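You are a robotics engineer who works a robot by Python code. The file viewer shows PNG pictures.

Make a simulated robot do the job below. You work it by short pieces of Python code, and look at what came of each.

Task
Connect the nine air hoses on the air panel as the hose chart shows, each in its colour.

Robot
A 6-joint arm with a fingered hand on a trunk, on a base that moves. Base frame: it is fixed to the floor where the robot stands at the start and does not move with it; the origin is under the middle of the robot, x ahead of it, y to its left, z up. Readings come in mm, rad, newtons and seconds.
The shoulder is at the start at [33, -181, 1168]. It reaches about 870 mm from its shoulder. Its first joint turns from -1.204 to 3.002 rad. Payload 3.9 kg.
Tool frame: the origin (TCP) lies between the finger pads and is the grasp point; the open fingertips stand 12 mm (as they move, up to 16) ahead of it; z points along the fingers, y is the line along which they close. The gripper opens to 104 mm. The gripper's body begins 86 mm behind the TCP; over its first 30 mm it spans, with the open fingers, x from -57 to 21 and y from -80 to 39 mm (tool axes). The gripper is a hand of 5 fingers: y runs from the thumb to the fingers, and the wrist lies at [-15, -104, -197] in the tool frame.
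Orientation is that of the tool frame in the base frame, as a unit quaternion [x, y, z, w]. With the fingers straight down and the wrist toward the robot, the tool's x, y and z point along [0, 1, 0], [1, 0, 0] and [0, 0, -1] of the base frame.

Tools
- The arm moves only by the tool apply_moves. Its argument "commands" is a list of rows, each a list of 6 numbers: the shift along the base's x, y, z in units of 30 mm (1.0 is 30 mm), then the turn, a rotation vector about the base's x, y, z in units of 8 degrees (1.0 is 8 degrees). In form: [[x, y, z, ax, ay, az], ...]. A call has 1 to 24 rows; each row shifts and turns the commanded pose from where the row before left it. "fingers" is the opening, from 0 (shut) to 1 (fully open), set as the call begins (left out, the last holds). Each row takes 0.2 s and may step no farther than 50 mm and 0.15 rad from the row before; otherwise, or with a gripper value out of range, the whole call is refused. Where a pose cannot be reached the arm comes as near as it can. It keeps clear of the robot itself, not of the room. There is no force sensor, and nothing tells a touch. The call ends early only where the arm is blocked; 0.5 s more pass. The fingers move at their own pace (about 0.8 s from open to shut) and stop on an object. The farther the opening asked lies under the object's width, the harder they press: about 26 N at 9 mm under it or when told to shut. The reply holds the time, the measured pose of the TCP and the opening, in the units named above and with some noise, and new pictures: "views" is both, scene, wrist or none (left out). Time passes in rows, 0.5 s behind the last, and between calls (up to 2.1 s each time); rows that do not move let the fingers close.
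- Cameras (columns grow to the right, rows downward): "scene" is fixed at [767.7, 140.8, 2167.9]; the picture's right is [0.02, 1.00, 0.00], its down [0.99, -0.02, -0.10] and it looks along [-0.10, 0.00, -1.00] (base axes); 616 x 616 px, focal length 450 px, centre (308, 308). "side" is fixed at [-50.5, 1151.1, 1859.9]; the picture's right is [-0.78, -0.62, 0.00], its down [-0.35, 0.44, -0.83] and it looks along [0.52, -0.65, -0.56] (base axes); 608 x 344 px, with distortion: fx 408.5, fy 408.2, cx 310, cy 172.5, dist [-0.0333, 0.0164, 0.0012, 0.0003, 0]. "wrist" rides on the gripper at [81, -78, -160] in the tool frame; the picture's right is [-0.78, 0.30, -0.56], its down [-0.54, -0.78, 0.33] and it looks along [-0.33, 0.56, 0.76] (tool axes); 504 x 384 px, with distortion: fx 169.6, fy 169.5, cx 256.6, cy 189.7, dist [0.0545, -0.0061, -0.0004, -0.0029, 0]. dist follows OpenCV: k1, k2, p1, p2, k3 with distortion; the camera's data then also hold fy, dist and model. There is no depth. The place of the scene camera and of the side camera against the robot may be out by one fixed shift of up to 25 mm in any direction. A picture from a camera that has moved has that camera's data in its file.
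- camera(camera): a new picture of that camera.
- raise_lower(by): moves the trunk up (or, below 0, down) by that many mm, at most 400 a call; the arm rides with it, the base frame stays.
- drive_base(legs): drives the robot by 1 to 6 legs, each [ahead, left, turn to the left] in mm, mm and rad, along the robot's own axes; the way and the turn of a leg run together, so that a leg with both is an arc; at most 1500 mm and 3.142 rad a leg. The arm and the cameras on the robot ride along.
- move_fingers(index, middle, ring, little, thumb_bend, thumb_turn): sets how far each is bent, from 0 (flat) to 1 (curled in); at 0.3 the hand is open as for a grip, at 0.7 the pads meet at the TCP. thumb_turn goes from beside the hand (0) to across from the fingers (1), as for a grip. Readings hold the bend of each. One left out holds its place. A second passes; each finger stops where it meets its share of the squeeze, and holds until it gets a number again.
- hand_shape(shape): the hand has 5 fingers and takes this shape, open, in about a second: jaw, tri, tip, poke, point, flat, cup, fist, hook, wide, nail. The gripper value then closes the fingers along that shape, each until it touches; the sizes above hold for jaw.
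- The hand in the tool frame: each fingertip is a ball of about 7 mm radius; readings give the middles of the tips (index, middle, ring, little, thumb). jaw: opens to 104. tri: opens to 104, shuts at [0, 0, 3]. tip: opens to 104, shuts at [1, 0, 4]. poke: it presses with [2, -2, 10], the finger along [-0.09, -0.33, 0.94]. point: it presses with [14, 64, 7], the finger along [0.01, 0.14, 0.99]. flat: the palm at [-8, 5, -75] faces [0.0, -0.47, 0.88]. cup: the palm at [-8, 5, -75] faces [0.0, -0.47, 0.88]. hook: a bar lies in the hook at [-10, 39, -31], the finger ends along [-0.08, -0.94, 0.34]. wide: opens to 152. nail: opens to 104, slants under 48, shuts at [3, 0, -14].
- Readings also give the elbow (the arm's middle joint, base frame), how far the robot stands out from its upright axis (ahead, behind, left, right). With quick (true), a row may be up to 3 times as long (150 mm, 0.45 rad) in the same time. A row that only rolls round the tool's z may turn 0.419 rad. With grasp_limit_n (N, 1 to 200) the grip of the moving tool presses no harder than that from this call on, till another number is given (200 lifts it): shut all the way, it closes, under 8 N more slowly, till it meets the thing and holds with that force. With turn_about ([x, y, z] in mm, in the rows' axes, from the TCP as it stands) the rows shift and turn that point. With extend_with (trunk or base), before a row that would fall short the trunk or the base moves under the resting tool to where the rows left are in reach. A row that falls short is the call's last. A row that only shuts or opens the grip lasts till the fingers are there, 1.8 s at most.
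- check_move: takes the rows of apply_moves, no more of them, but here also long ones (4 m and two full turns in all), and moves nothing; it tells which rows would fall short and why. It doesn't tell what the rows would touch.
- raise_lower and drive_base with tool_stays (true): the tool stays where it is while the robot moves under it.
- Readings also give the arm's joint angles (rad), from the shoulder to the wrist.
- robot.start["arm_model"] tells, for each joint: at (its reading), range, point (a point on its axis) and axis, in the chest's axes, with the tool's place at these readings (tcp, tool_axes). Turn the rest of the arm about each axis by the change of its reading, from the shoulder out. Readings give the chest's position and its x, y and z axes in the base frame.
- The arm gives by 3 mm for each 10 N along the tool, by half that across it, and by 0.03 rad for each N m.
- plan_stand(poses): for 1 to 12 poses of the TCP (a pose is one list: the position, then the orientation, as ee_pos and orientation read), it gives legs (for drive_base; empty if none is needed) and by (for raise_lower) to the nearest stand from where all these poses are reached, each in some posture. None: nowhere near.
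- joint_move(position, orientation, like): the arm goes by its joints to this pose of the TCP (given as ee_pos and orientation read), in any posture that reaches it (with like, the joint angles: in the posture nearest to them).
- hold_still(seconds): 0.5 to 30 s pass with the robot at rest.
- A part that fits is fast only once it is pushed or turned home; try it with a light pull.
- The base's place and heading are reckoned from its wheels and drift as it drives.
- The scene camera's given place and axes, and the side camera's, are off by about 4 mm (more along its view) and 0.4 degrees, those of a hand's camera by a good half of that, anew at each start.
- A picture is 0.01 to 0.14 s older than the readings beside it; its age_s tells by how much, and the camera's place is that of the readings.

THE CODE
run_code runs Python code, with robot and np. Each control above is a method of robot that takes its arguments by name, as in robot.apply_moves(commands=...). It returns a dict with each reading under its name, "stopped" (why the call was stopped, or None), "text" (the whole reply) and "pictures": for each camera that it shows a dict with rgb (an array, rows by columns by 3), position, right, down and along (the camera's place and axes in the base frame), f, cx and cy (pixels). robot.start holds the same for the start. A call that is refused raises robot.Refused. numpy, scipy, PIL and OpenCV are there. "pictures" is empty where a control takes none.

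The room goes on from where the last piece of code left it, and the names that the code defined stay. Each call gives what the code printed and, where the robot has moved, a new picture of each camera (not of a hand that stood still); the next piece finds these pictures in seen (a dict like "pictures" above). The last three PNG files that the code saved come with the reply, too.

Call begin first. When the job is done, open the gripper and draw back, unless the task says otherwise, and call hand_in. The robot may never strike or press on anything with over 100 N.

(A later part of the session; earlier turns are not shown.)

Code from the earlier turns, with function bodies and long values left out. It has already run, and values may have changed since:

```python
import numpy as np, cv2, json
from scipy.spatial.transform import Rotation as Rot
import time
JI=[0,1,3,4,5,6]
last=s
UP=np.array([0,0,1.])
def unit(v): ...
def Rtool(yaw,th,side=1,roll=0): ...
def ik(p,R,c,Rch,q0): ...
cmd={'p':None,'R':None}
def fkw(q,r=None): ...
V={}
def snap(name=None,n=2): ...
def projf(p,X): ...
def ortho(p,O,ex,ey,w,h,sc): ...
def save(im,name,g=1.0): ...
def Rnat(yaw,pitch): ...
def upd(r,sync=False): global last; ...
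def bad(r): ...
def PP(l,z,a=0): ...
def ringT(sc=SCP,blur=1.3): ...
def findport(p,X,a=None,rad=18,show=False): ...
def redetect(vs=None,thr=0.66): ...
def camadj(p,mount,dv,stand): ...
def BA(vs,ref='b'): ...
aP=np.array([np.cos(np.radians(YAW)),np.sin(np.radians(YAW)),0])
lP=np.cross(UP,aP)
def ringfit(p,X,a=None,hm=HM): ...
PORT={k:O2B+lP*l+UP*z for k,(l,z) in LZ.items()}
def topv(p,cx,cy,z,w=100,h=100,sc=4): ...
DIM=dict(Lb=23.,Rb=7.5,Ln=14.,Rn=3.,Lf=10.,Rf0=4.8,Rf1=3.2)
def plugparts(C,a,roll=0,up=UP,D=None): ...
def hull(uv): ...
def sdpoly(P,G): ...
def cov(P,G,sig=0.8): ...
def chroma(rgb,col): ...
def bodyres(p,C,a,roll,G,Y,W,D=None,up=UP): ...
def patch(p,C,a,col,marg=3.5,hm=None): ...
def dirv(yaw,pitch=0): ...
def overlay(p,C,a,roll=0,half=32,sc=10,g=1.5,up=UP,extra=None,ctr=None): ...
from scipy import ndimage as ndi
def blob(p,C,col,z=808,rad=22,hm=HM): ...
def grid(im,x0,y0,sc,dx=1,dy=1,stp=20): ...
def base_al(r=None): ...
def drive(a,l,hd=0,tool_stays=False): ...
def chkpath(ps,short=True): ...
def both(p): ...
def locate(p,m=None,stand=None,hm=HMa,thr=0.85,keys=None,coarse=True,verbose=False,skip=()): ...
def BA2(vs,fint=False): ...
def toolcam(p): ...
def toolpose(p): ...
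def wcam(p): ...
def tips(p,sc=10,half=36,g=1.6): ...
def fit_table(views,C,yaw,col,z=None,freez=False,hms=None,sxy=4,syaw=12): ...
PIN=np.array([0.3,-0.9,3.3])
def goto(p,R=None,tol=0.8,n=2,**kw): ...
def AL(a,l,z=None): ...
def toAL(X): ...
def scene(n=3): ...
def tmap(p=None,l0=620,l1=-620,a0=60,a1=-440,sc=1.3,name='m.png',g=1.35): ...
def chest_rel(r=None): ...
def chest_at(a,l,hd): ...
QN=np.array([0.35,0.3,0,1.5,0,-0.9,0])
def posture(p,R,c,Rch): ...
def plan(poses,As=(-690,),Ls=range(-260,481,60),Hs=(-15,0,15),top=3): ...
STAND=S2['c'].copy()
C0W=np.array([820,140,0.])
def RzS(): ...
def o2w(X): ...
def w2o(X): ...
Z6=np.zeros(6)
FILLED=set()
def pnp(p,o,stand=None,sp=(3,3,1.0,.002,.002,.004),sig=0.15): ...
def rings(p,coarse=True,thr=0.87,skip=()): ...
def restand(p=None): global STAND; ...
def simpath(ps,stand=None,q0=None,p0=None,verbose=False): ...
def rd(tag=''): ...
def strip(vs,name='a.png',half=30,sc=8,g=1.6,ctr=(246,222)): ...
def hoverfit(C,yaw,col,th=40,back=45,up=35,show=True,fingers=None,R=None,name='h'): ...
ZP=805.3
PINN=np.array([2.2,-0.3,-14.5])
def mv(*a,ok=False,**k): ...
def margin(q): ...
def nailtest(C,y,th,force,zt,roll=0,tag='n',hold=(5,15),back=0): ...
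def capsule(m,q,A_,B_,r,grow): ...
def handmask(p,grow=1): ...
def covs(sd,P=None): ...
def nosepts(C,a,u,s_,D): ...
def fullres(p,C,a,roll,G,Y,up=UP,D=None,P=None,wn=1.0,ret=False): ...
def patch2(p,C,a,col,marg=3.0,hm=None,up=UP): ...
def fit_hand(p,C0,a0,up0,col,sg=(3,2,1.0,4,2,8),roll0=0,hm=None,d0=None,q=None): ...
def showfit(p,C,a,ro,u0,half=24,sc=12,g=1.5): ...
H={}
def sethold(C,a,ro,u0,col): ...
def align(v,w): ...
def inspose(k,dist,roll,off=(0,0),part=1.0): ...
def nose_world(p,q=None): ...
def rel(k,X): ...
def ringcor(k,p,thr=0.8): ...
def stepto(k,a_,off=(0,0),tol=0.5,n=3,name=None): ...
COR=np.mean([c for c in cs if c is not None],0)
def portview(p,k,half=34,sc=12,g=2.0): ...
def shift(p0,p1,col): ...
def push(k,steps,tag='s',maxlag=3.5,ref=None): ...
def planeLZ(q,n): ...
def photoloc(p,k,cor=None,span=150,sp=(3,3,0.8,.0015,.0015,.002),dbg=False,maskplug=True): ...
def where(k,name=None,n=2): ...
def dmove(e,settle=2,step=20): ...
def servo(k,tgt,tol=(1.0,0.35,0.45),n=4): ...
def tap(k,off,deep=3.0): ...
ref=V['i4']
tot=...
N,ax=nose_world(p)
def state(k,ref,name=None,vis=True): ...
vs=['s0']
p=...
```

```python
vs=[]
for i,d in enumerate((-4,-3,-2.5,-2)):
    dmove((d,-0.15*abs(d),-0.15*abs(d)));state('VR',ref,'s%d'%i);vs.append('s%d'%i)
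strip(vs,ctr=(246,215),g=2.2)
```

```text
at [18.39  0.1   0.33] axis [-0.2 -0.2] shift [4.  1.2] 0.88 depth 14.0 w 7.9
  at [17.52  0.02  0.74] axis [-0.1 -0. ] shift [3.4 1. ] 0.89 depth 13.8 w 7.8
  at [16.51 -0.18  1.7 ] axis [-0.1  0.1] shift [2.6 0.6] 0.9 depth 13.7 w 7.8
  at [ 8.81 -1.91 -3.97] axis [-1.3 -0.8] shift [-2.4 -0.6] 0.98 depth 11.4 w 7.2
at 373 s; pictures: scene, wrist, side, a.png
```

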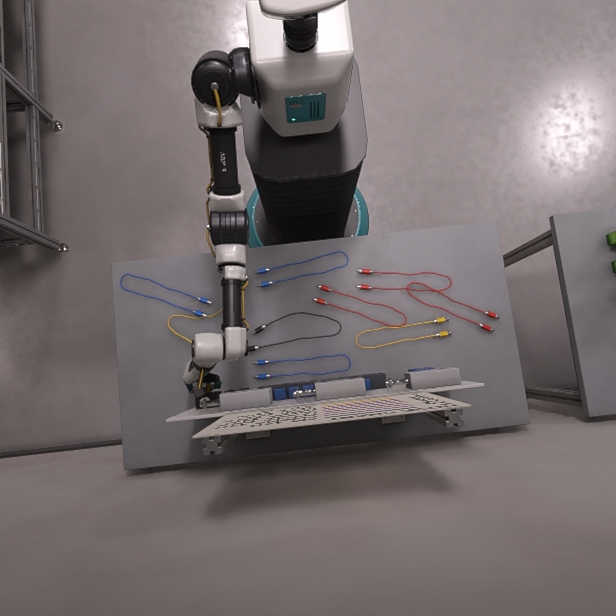

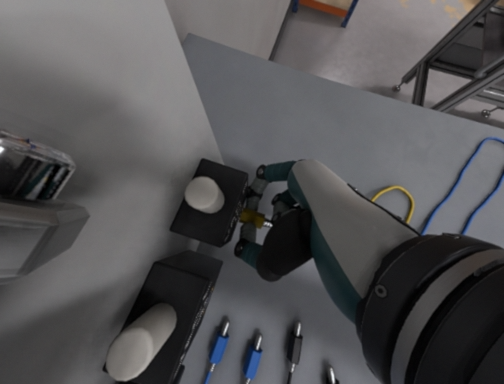

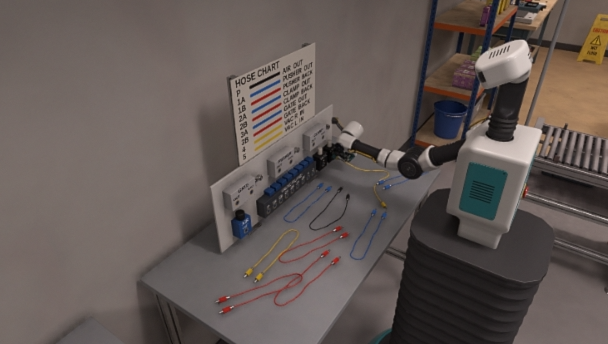

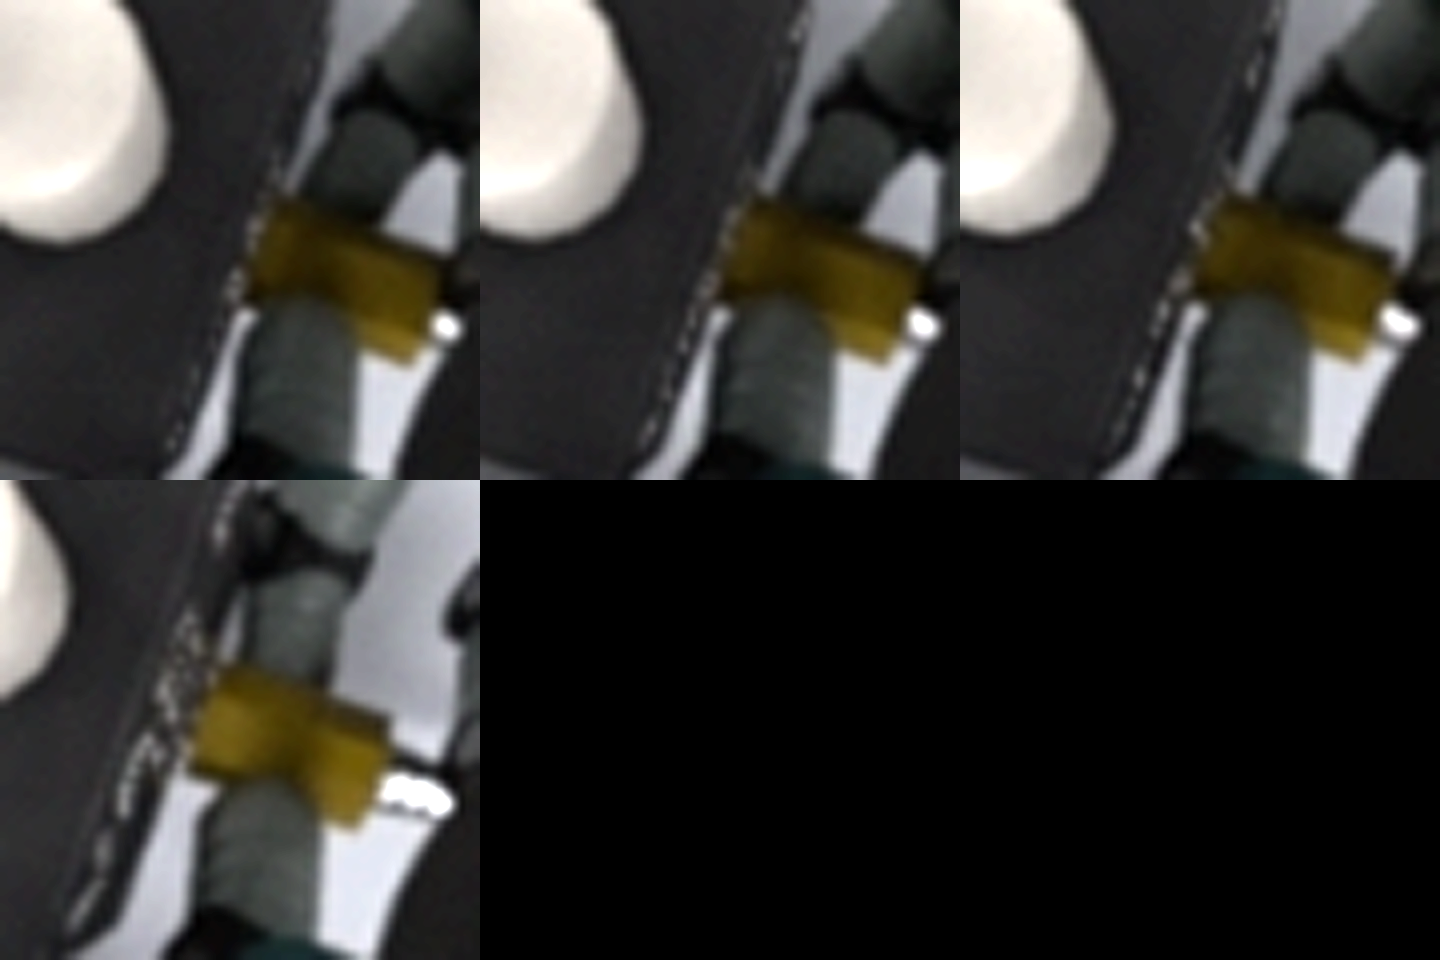

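```python
print(last['text']);print('cmd',cmd['p'])
mv(fingers=0.22,settle=4,quiet=True);rd();state('VR',ref,'s0');print(last['fingertips'])
dmove((-20,0,6));rd();state('VR',ref,'s1')
dmove((-30,0,25));rd();p=snap('s2',3)
def seatfit(p,k,col,show=True):
    """how deep does the plug in port k sit? 14 = home"""
    r=photoloc(p,k,maskplug=False);q=r[0];C0=PORT[k]-aP*DIM['Lb']/2
    C,a,ro,x,cost=fit_hand(p,C0,aP,UP,col,sg=(3,0.3,0.3,1.5,1.5,20),q=q,hm=handmask(p,1))
    print('seat',k,'depth',round(14+x[0],1),x,'cost',round(cost));return overlay(q,C,a,ro,half=26,sc=10,g=2)
strip(['s0','s1','s2'],ctr=(240,215),g=2.2,half=40,sc=6)
save(seatfit(p,'VR','y'),'b.png')
```

```text
time_s: 373.4
ee_pos: [840.8, -135.8, 856.8]
orientation: [0.96, -0.01, 0.215, -0.181]
width: 7.2
shape: nail
bend: [0.74, 1.0, 1.0, 1.0, 0.5, 1.0]
fingertips: [[12.2, 9.1, -13.2], [-7.8, -2.5, -58.5], [-25.8, -3.9, -64.5], [-36.7, -5.3, -69.7], [7.0, -13.6, -14.2]]
joint angles: [0.801, 0.105, 0.0, 0.824, -0.244, -1.23, 1.794]
elbow: [435.9, -46.2, 1055.9]
joints allow a turn about the tool's z of: [0.349, -2.269]
trunk travel left (down, up): [-372.0, 85.0]
robot x, y, heading: [147.9, 148.0, 0.087]
stands out: [686.0, 313.0, 288.0, 408.0]
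chest position: [125.8, 140.5, 1267.9]
chest axes: [[0.996, 0.0865, -0.0214], [-0.0865, 0.9962, 0.0036], [0.0216, -0.0017, 0.9998]]
cmd [ 846.79 -132.51  863.54]
 t 375.2 w 23.9 pos [846.9, -133.5, 862.7] [2.5, 19.6, -13.5] [1.9, -19.4, -14.8]
  at [13.72  0.46  2.25] axis [-0.1  0.1] shift [1.  0.8] 0.94 depth 12.4 w 23.9
[[2.5, 19.6, -13.5], [-9.3, -4.6, -47.2], [-24.6, -7.8, -56.3], [-36.7, -8.5, -62.0], [1.9, -19.4, -14.8]]
 t 376.2 w 23.8 pos [828.1, -134.4, 868.0] [2.5, 19.6, -13.5] [1.9, -19.4, -14.8]
  at [-5.32  0.95  7.37] axis [-0.   0.1] shift [-8.  -2.8] 0.72 depth 3.6 w 23.8
 t 377.2 w 23.8 pos [798.4, -136.3, 894.1] [2.5, 19.6, -13.5] [1.9, -19.4, -14.8]
seat VR depth 12.1 [-1.86  0.39  0.11 -1.37  7.5  -8.56] cost 469
at 377 s; pictures: scene, wrist, side, a.png, b.png
```

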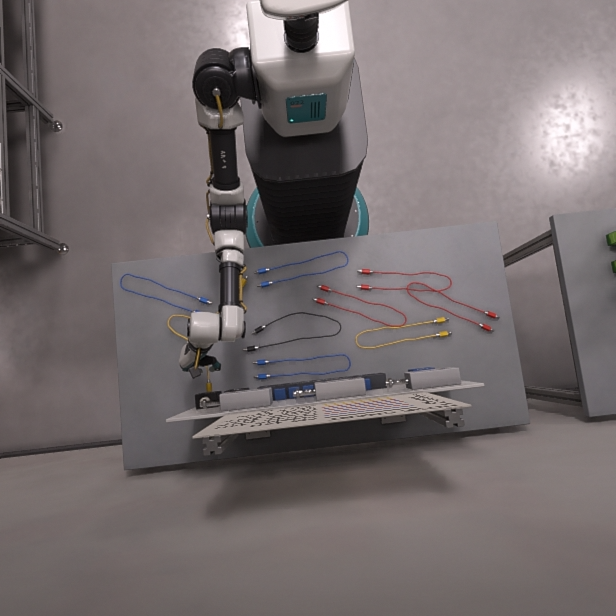

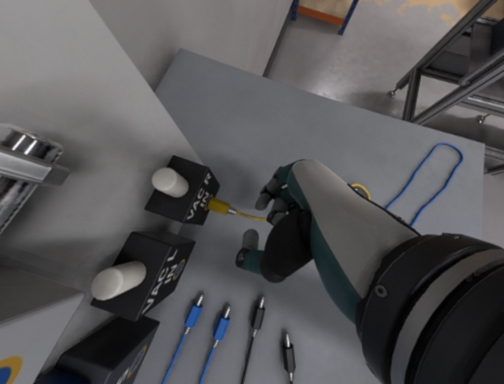

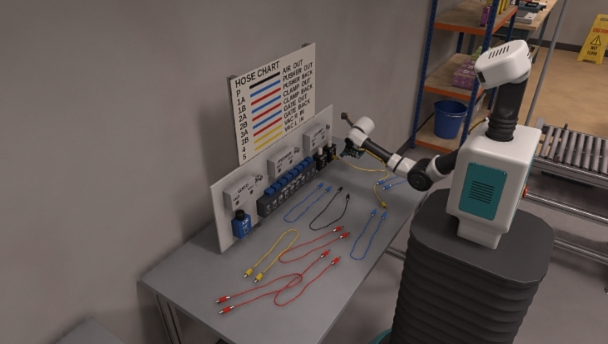

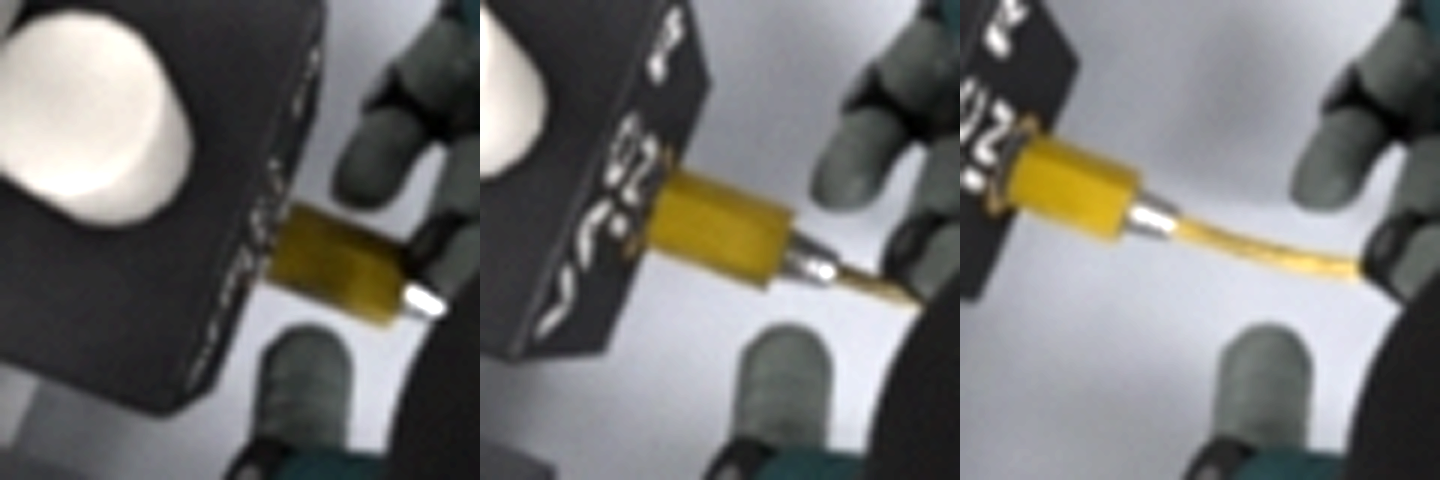

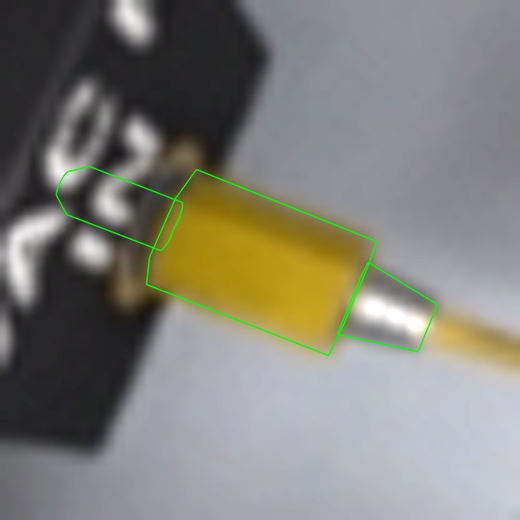

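```python
def depth_meas(p,k,col,q=None,ret=False):
    if q is None:
        r=photoloc(p,k,maskplug=False);q=r[0]
    o=q['position']-PORT[k];u=unit(o-aP*(o@aP));s_=np.cross(u,aP);behind=(o@aP)<-24
    hgt=0.0 if behind and (o@aP)<-45 else 6.8
    A_=np.arange(-42,0,0.1);offs=np.linspace(-2.5,2.5,6) if hgt else np.array([-5.8,-5.2,5.2,5.8])
    if not hgt: hgt=2.5
    X=PORT[k]+A_[:,None,None]*aP+offs[None,:,None]*s_+u*hgt;uv=projf(q,X).astype(np.float32)
    im=cv2.remap(p['rgb'],uv[...,0],uv[...,1],cv2.INTER_CUBIC);pr=chroma(im,col).mean(1)
    lo=np.percentile(pr[(A_>-36)&(A_<-27)],20);g=np.gradient(ndi.gaussian_filter1d(pr,6));m=(A_>-38)&(A_<-20);i=np.argmax(g*m);w=np.clip(g-0.5*g[i],0,None)*(np.abs(A_-A_[i])<3)
    ar=(w*A_).sum()/w.sum();return round(float(14+ar+DIM['Lb']),2)
print('earlier: pressed',depth_meas(V['s3'],'VR','y'),depth_meas(V['s4'],'VR','y'),depth_meas(V['s5'],'VR','y'),'open',depth_meas(V['s0'],'VR','y'),depth_meas(V['s1'],'VR','y'),depth_meas(V['s2'],'VR','y'))
upd(robot.move_fingers(middle=1,ring=1,little=1))
dmove((20,0,-20));dmove((24,0,-11));state('VR',ref,'s0');print(depth_meas(V['s0'],'VR','y'))
mv(fingers=0,settle=5,quiet=True,grasp_limit_n=8);state('VR',ref,'s1');print(depth_meas(V['s1'],'VR','y'),last['fingertips'][0],last['fingertips'][4])
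vs=['s0','s1']
for i,d in enumerate((3,3,-6,-3)):
    dmove((d,0,0));state('VR',ref,'s%d'%(i+2));vs.append('s%d'%(i+2));print(d,'depth',depth_meas(V[vs[-1]],'VR','y'),last['fingertips'][0],last['fingertips'][4])
strip(vs,ctr=(246,215),g=2.2)
```

```text
Traceback (most recent call last):
  File "code72", line 13, in <module>
    print('earlier: pressed',depth_meas(V['s3'],'VR','y'),depth_meas(V['s4'],'VR','y'),depth_meas(V['s5'],'VR','y'),'open',depth_meas(V['s0'],'VR','y'),depth_meas(V['s1'],'VR','y'),depth_meas(V['s2'],'VR','y'))
                                                          ~~~~~~~~~~^^^^^^^^^^^^^^^^^^
  File "code72", line 4, in depth_meas
    r=photoloc(p,k,maskplug=False);q=r[0]
                                     ~^^^
TypeError: 'NoneType' object is not subscriptable
at 377 s; pictures: none, as the robot has not moved
```

```python
def camw(p,k,**kw):
    r=photoloc(p,k,**kw)
    if r is not None and r[4]>250: return r[0]
    w=camadj(wcam(p),Z6,Z6,STAND);w['position']=w['position']+COR;return w
def dm(p,k,col): return depth_meas(p,k,col,q=camw(p,k,maskplug=False))
print('earlier: splayed',dm(V['s3'],'VR','y'),'pressed',dm(V['s4'],'VR','y'),dm(V['s5'],'VR','y'),'open',dm(V['s0'],'VR','y'),dm(V['s1'],'VR','y'),dm(V['s2'],'VR','y'))
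upd(robot.move_fingers(middle=1,ring=1,little=1))
dmove((20,0,-20));dmove((24,0,-11));state('VR',ref,'s0');print(dm(V['s0'],'VR','y'))
mv(fingers=0,settle=5,quiet=True,grasp_limit_n=8);state('VR',ref,'s1');print(dm(V['s1'],'VR','y'),last['fingertips'][0],last['fingertips'][4])
vs=['s0','s1']
for i,d in enumerate((3,3,-6,-3)):
    dmove((d,0,0));state('VR',ref,'s%d'%(i+2));vs.append('s%d'%(i+2));print(d,'depth',dm(V[vs[-1]],'VR','y'),last['fingertips'][0],last['fingertips'][4])
strip(vs,ctr=(246,215),g=2.2)
```

```text
earlier: splayed 12.36 pressed 14.95 14.49 open 13.16 12.02 12.13
  at [8.92 1.08 1.79] axis [0.  0.1] shift [-2.4 -1.8] 0.98 depth 11.9 w 23.8
12.31
  at [8.63 0.48 1.54] axis [-0.  0.] shift [-2.4 -1.8] 0.94 depth 11.6 w 10.2
12.26 [3.3, 12.0, -14.0] [3.0, -12.7, -15.5]
  at [9.68 0.36 0.94] axis [-0.1 -0.1] shift [-1.6 -1.4] 0.94 depth 11.8 w 10.3
3 depth 12.53 [3.3, 12.0, -14.0] [2.1, -13.5, -15.2]
  at [11.31 -0.43  1.22] axis [-0.1 -0.1] shift [ 0.  -0.8] 0.95 depth 11.6 w 10.5
3 depth 12.75 [3.3, 12.0, -14.0] [2.5, -13.0, -16.1]
  at [9.71 0.56 1.91] axis [-0.   0.1] shift [-1.6 -1.6] 0.95 depth 11.9 w 10.3
-6 depth 12.66 [3.3, 12.0, -14.0] [3.7, -12.6, -15.5]
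  at [8.85 1.04 1.49] axis [0.1 0.1] shift [-2.4 -1.8] 0.94 depth 11.9 w 10.2
-3 depth 12.69 [3.3, 12.0, -14.0] [3.7, -12.6, -15.5]
at 386 s; pictures: scene, wrist, side, a.png
```

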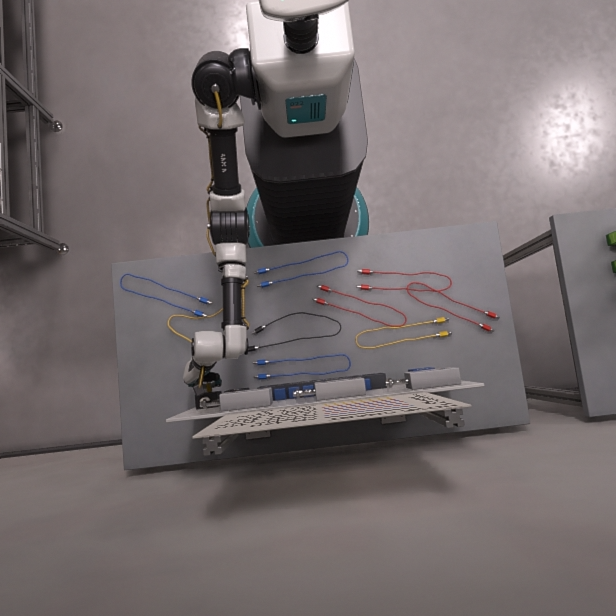

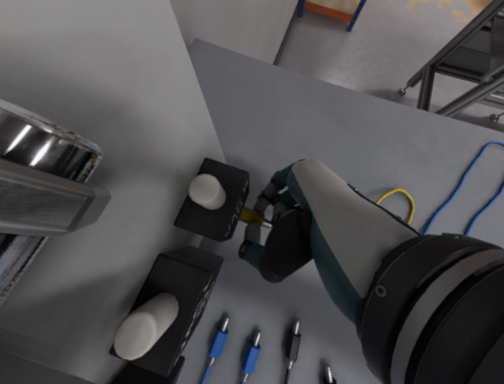

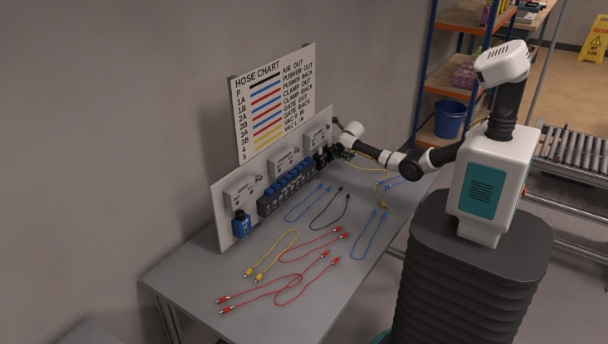

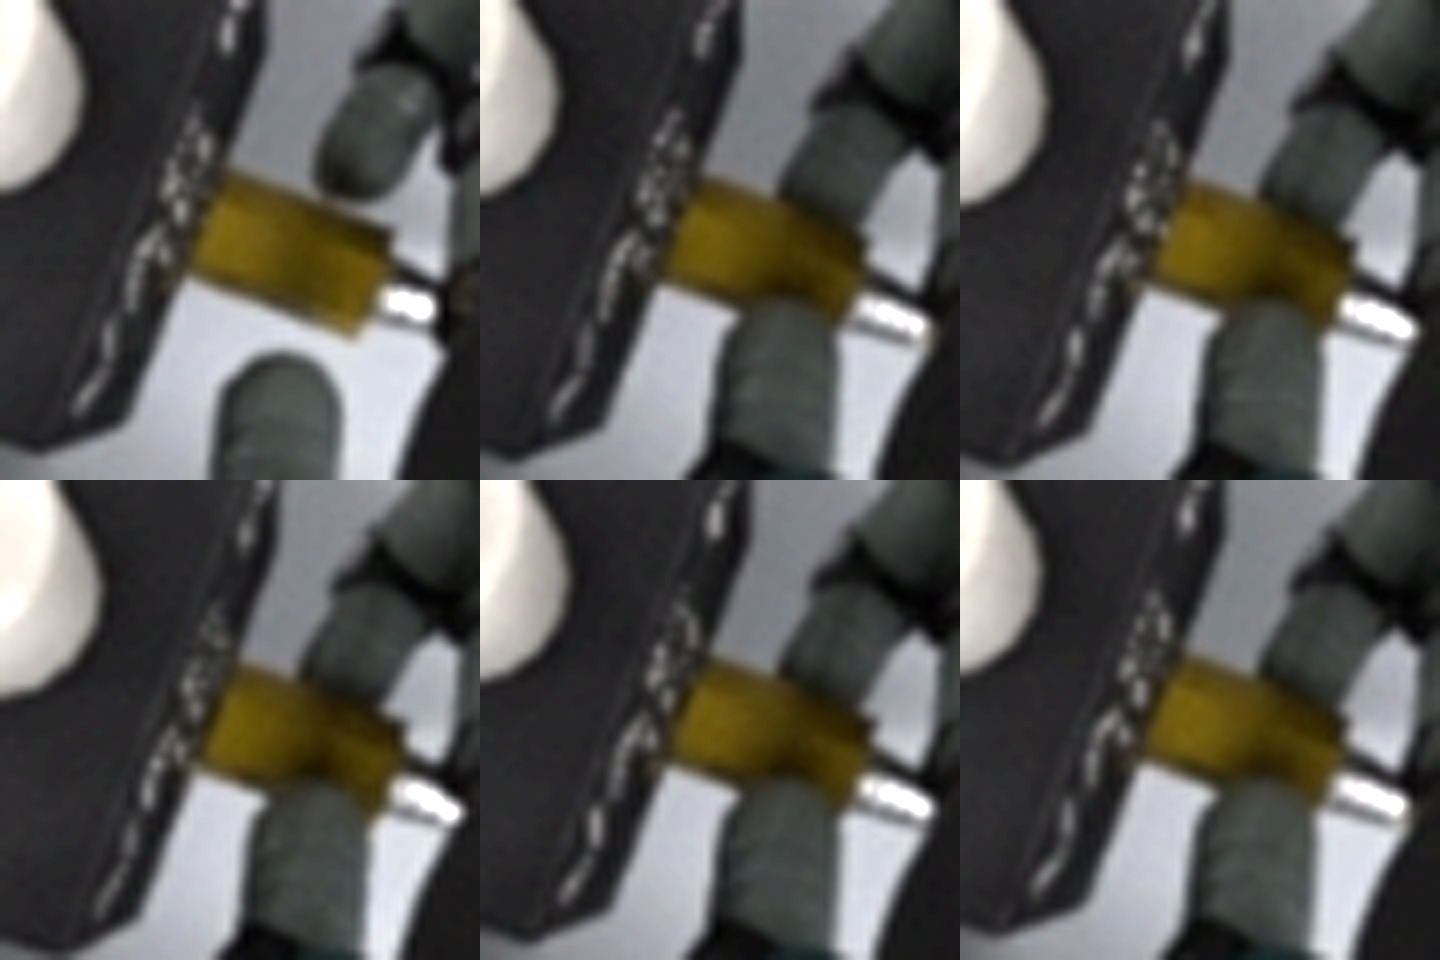

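```python
mv(fingers=0,settle=3,quiet=True,grasp_limit_n=16);vs=[];tot=-3
for i,d in enumerate((6,3,2.5,2.5,2)):
    dmove((d,0.12*d,0.05*d));tot+=d;state('VR',ref,'s%d'%i);vs.append('s%d'%i);dd=dm(V[vs[-1]],'VR','y');print(tot,'depth',dd,last['fingertips'][0],last['fingertips'][4])
    if dd>14.2: break
strip(vs,ctr=(246,215),g=2.2)
```

```text
at [10.01  0.43  1.81] axis [-0.1 -0.1] shift [-1.2 -1.6] 0.95 depth 11.8 w 8.8
3 depth 12.62 [3.4, 10.9, -13.9] [2.1, -11.6, -16.4]
  at [12.06  0.06  0.83] axis [-0.2 -0.2] shift [-0.2 -1. ] 0.95 depth 12.6 w 8.9
6 depth 13.88 [3.4, 10.9, -13.9] [2.1, -11.6, -16.4]
  at [12.86  0.47  0.74] axis [-0.3 -0.2] shift [ 0.2 -1. ] 0.95 depth 13.0 w 9.1
8.5 depth 14.18 [3.4, 10.9, -13.9] [1.2, -12.0, -16.1]
  at [13.62  0.05  0.92] axis [-0.4 -0.3] shift [ 0.8 -0.8] 0.96 depth 13.1 w 9.1
11.0 depth 14.51 [3.4, 10.9, -13.9] [1.2, -12.0, -16.1]
at 389 s; pictures: scene, wrist, side, a.png
```

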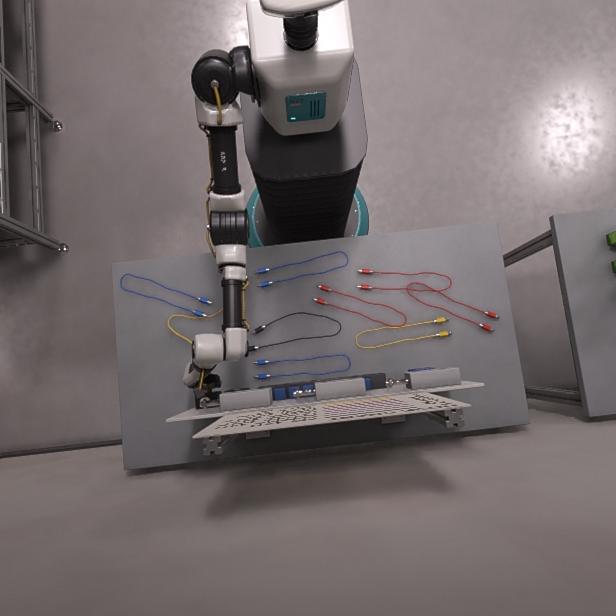

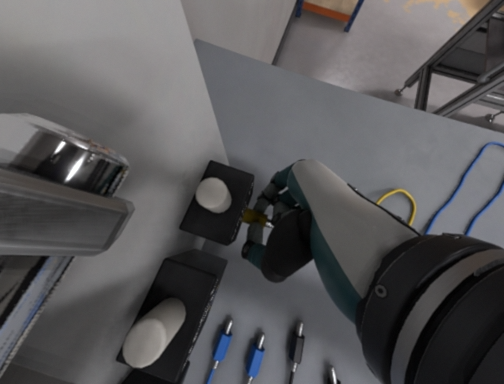

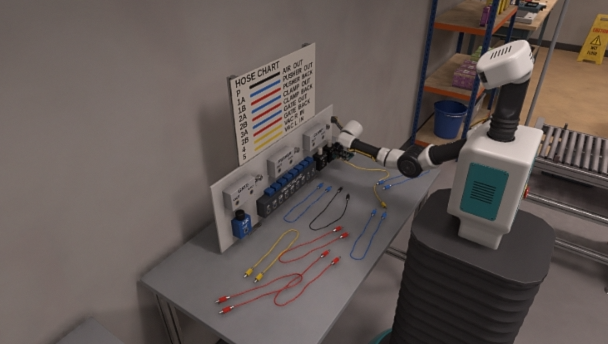

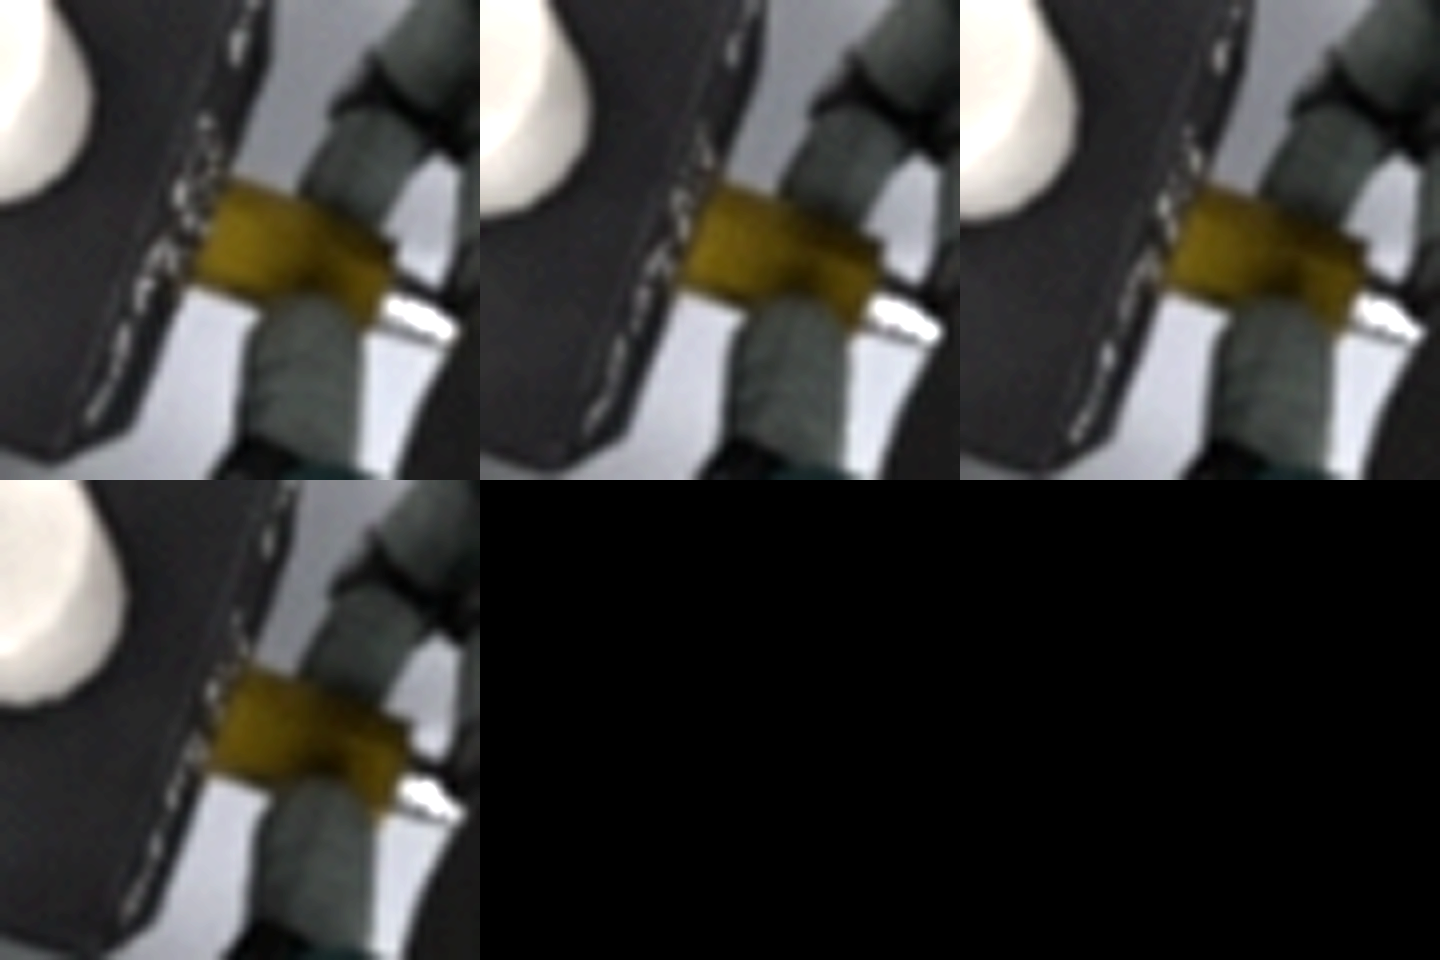

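```python
dmove((-6.5,-0.8,-0.3));state('VR',ref,'s0');print(dm(V['s0'],'VR','y'))
mv(fingers=0.22,settle=3,quiet=True);state('VR',ref,'s1');print(dm(V['s1'],'VR','y'))
dmove((-20,0,6));p=snap('s2',3);print(dm(p,'VR','y'))
dmove((-30,0,25));p=snap('s3',3);print(dm(p,'VR','y'))
upd(robot.hold_still(seconds=5));p=snap('s4',3);print(dm(p,'VR','y'))
strip(['s1','s2','s4'],ctr=(234,212),g=2.2,half=36,sc=7)
```

```text
at [12.56  0.02  1.46] axis [-0.2 -0.1] shift [-0.2 -1.2] 0.95 depth 13.2 w 8.6
14.35
  at [14.65  1.94  3.72] axis [-0.1  0. ] shift [ 0.8 -1.2] 0.94 depth 14.3 w 23.7
15.04
13.69
13.59
13.52
at 399 s; pictures: scene, wrist, side, a.png
```

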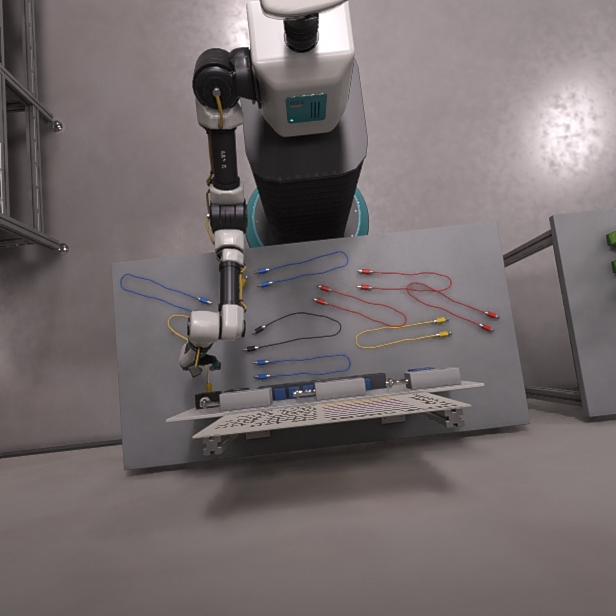

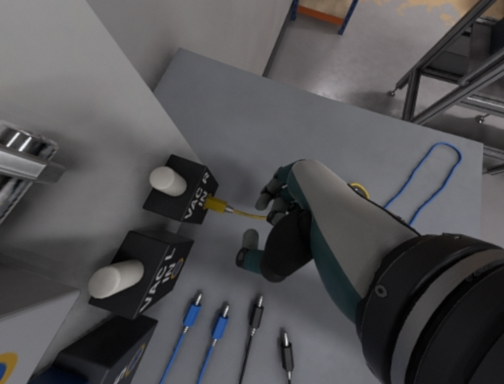

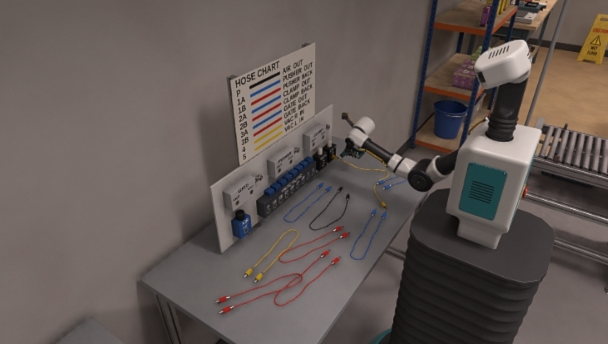

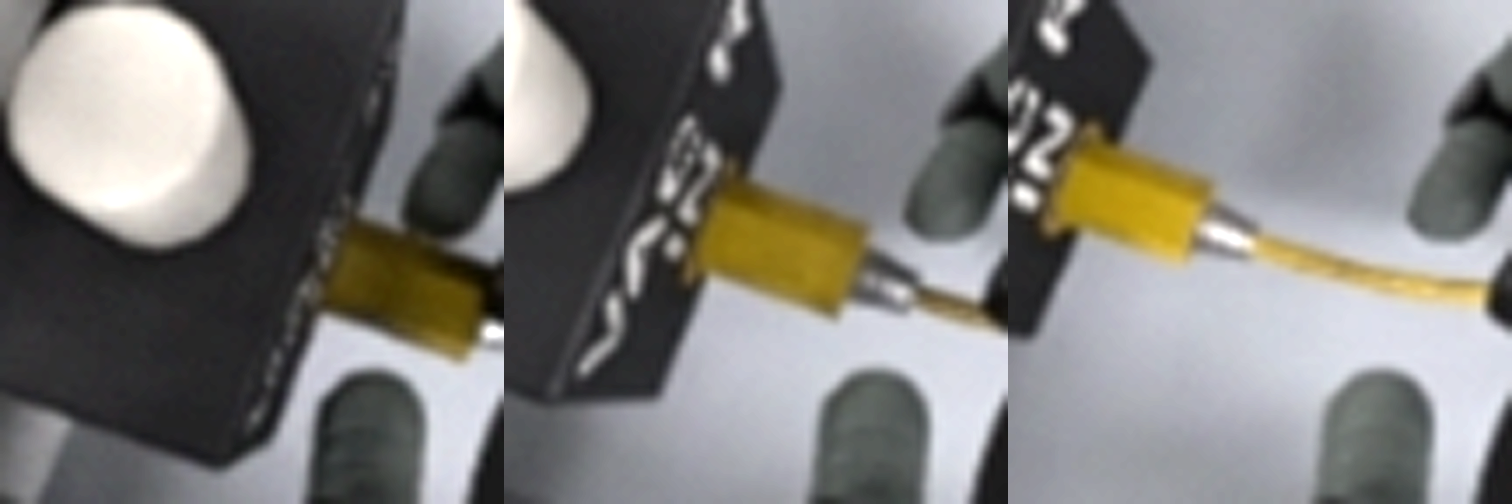

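```python
FILLED.add('VR')
dmove((-80,0,70));mv(w2o(AL(-200,-330,1020)),Rtool(20,32,1),quiet=True)
def posture(p,R,c,Rch):
    x=Rch.T@R[:,0];q0=QN.copy();yw=np.arctan2(x[1],x[0]);d=-(((yw-np.pi/2)+np.pi*1.1)%(2*np.pi)-np.pi*1.1);q0[6]=np.clip(d,-2.6,2.7);q0[4]=-0.4*np.clip(d,-1.6,1.6)*(abs(d)<2.4)
    q,e=ik(p,R,c,Rch,q0);return q,(margin(q) if e<0.5 else -1-e/50)
def pickpose(C,yaw,th=36,back=6,side=1,z=808.):
    R=Rtool(yaw,th,side);G=np.array(C,float)-dirv(yaw)*back;G[2]=z;return G-R@PINN,R
def panelclear(p,R):
    pts_=[([-15,-104,-197],55),([81,-78,-160],22),([5,55,-42],10),([5,-42,-25],10),([-50,30,-45],12),([-50,35,-90],12),([10,35,-90],12),([-15,-65,-150],38)]
    return min(-(toAL(p+R@np.array(x))[0]+r) for x,r in pts_)
PL={'blk1':(-165,-165,-60),'blk2':(-112,-195,-82),'bluP1':(-67,-168,-87),'bluN1':(-343,-138,-78),'bluN2':(-302,-130,-78),'redA1':(-270,45,-108),'redA2':(-232,28,-108),'redB1':(-308,178,-92),'redC1':(-130,545,62),'yelR1':(-133,388,95),'blueL':(-270,-320,66)}
t0=time.time()
for n,(a,l,y) in PL.items():
    p,R=pickpose(AL(a,l),y)
    print(n,'clear',round(panelclear(p,R)),[(float(m),a_,l_,h) for _,m,a_,l_,h in plan([(p,R),(p+UP*60,R)],As=(-675,-760),Ls=range(int(l)+60,min(int(l)+560,540),80),Hs=(-30,-15,0,15),top=2)])
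print(time.time()-t0);tmap()
```

```text
blk1 clear 69 [(0.11, -675, 375, 15), (-0.02, -675, 295, 15)]
blk2 clear -41 [(-2.19, -675, 265, 15), (-2.26, -675, 345, 15)]
bluP1 clear -97 [(-2.25, -675, 132, 15), (-2.3, -675, 52, 15)]
bluN1 clear 200 [(0.02, -675, 402, -15), (-0.06, -675, 322, -15)]
bluN2 clear 159 [(-1.04, -675, 410, 0), (-1.17, -675, 330, 0)]
redA1 clear 70 [(-1.02, -675, 185, 0), (-1.15, -675, 265, 0)]
redA2 clear 32 [(-1.09, -675, 88, 15), (-1.13, -675, 168, 15)]
redB1 clear 134 [(-1.08, -760, 238, 15), (-1.23, -760, 318, 15)]
redC1 clear 85 []
yelR1 clear 68 [(1.85, -760, 528, 0), (1.49, -675, 528, 0)]
blueL clear 221 [(1.85, -760, 60, 0), (1.94, -760, -20, 0)]
39.81147336959839
at 402 s; pictures: scene, wrist, side, m.png
```

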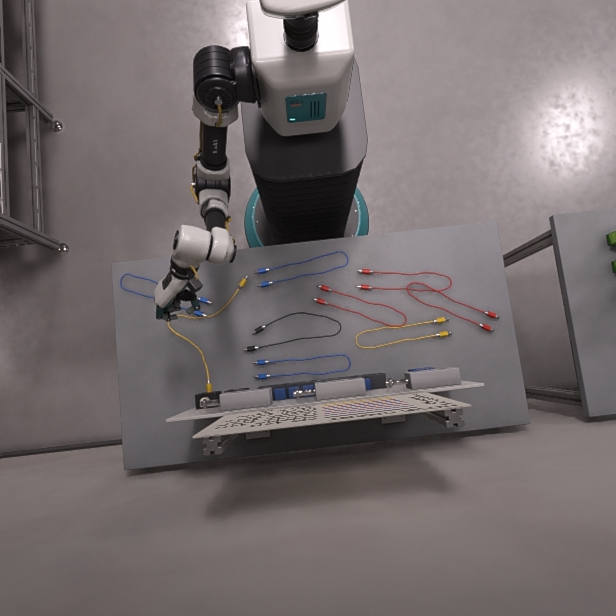

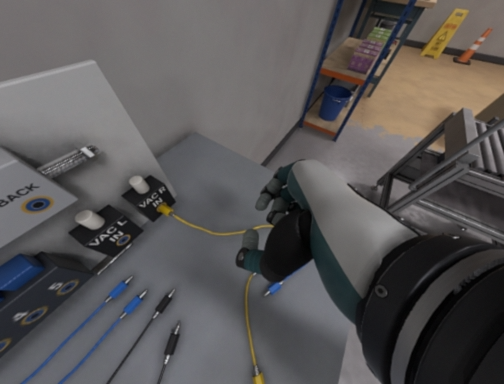

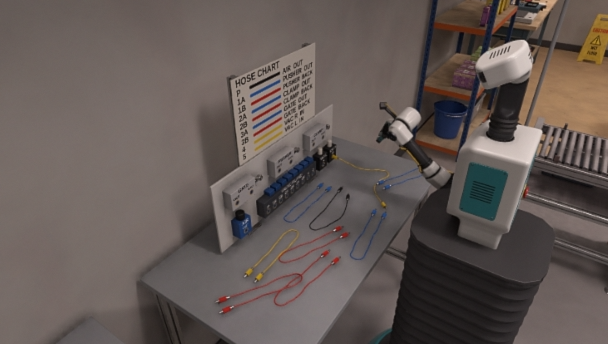

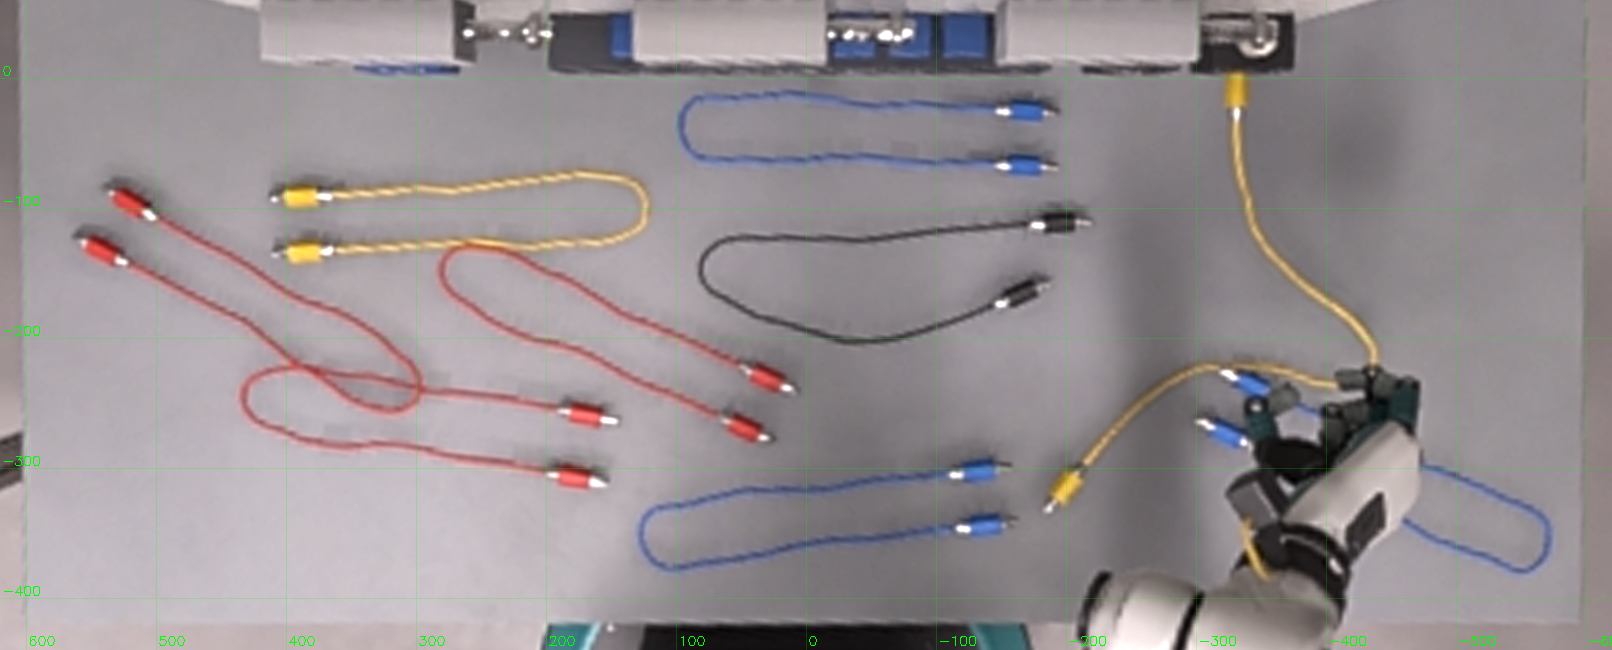

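```python
def go(p,R,step=40,astep=7.5,settle=0,minm=-0.05,**k):
    ms,q=simpath([(np.array(p,float),R)])
    if ms[0]<minm:
        t=chkpath([(p,R)])
        if 'every row' not in t or ms[0]<-0.6: raise RuntimeError('path margin %s q %s %s'%(ms,q[JI],t[:110]))
    return mv(p,R,step=step,astep=astep,settle=settle,quiet=True,**k)
def shape(sh,f):
    if last['shape']!=sh and not(sh=='nail' and last['shape']=='fingers' and last['fingertips'][4][2]<-7): upd(robot.hand_shape(shape=sh))
    mv(fingers=f,settle=3,quiet=True)
    if sh=='nail': upd(robot.move_fingers(middle=1,ring=1,little=1))
def look(C,yaw,col,side=1,th=36,name='h',show=True,rad=25):
    """hover near a plug (odometry frame) and fit it"""
    R=Rtool(yaw,th,side);C=np.array(C,float);P=C+UP*38-dirv(yaw)*(45 if side>0 else 5)
    if last['ee_pos'][2]>P[2]+25: go(P+UP*30,R)
    go(P,R,settle=2);p=snap(name);w=wcam(p);hm=handmask(p);b=blob(w,C,col,z=ZP+2,hm=hm,rad=rad)
    if b is None:
        save(overlay(w,C,dirv(yaw),0,half=50,sc=5),'h.png');raise RuntimeError('no blob')
    best=None
    for y0 in (yaw,yaw-18,yaw+18):
        f=fit_table([w],b,y0,col,hms=[hm])
        if best is None or f[3]<best[3]: best=f
        if abs(f[1]-y0)<8 and y0==yaw: break
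    C,y,ro,e=best
    C2,a,ro2,x,cost=fit_hand(p,C,dirv(y),UP,col,sg=(2,2,0.05,4,0.3,4),q=w,hm=hm,d0=np.zeros(6));y2=np.degrees(np.arctan2(a[1],a[0]));y2=y+((y2-y+180)%360-180)
    print('plug',toAL(o2w(C2)).round(1),'yaw',round(y,1),round(y2,1),'e',round(e,2),round(cost))
    if show: save(overlay(w,C2,a,ro2,half=34,sc=6),'h.png')
    return C2,y2
def slide(C,yaw,path,side,th=40,force=3):
    """tip pinch on the table; path: list of (a,l,yaw)"""
    R=Rtool(yaw,th,side);G=C-R@PIN;go(np.r_[G[:2],838],R);goto(np.r_[G[:2],817],R,n=1);mv(np.r_[G[:2],811.3],settle=1,quiet=True)
    mv(fingers=0,settle=5,quiet=True,grasp_limit_n=force);w0=last['width'];mv(cmd['p']+UP*1.5,quiet=True)
    for a,l,y in path:
        R=Rtool(y,th,side);G=w2o(AL(a,l))-R@PIN;go(np.r_[G[:2],812.8],R,step=14,astep=6)
    w1=last['width'];mv(fingers=0.28,settle=3,quiet=True);mv(cmd['p']+UP*35,quiet=True);print('slide widths',w0,w1)
def smap(l0=620,l1=-620,sc=1.0): tmap(l0=l0,l1=l1,a0=30,a1=-440,sc=sc)
go(w2o(AL(-190,-220,1000)),Rnat(10,30));shape('tip',0.28);COR=np.zeros(3)
print(plan([(AL(-165,-165,812),Rtool(-60,40,-1)),(AL(-175,-150,812),Rtool(10,40,-1))],As=(-675,-740),Ls=range(0,321,80),Hs=(0,)))
```

```text
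[(np.float64(1.26), np.float64(1.32), -740, 160, 0), (np.float64(1.23), np.float64(1.83), -675, 240, 0), (np.float64(1.23), np.float64(1.65), -740, 240, 0)]
at 408 s; pictures: scene, wrist, side
```

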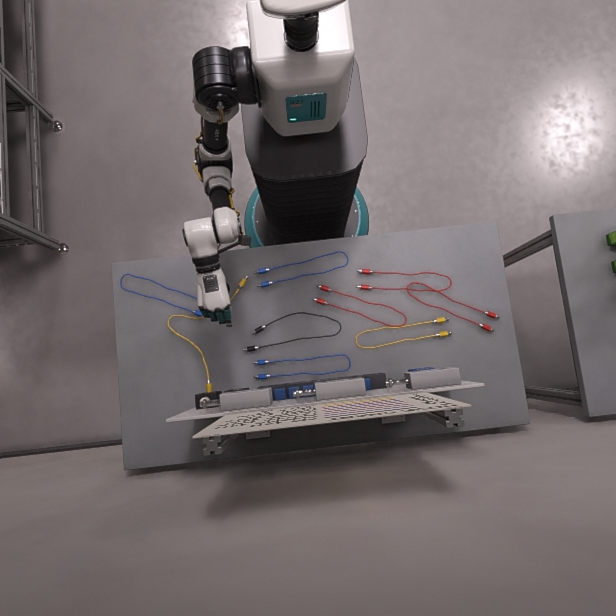

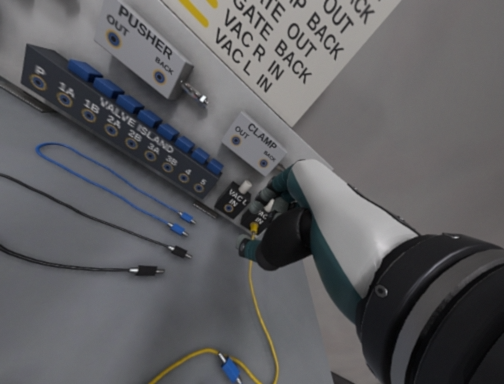

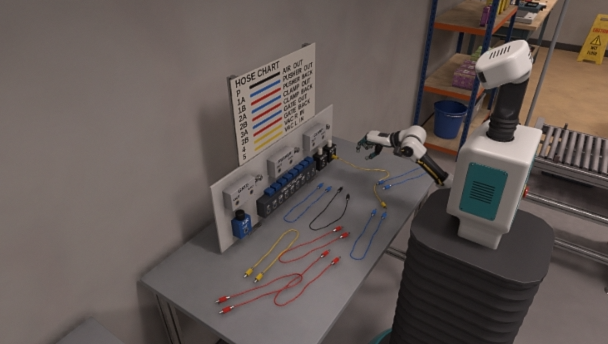

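```python
def restand(p=None,k='2B'):
    global STAND,COR
    p=p or snap();COR=np.zeros(3)
    for it in range(2):
        r=photoloc(p,k,span=500,sp=(8,8,1,.002,.002,.015),maskplug=False)
        if r is None or r[4]<400: print('restand failed');return
        x=r[1];t=o2w(toolpose(p)[0]);Rr=Rot.from_rotvec([0,0,x[5]]).as_matrix();new0=t+Rr@(o2w(C0W)-t)+x[:3]
        STAND=np.array([new0[0]-C0W[0],new0[1]-C0W[1],STAND[2]+x[5]])
        if np.abs(x[:2]).max()<1.5: break
    print('stand',np.array2string(STAND,precision=4),'px',r[4],'rms',round(r[3],2),'dz',x[2].round(1))
drive(-680,240);restand()
C,y=look(w2o(AL(-165,-165)),-60,'k',side=-1,th=40)
slide(C,y,[(-172,-140,-20),(-168,-125,15)],-1)
go(w2o(AL(-230,-30,980)),Rnat(10,30));smap()
```

```text
base a,l,hd [-680.3  240.3   -0.3]
stand [-5.0338  1.2674  0.0058] px 8963 rms 0.44 dz 0.3
plug [-167.7 -165.5  805.3] yaw -62.9 -61.6 e 1.72 78
slide widths 6.7 8.0
at 427 s; pictures: scene, wrist, side, h.png, m.png
```

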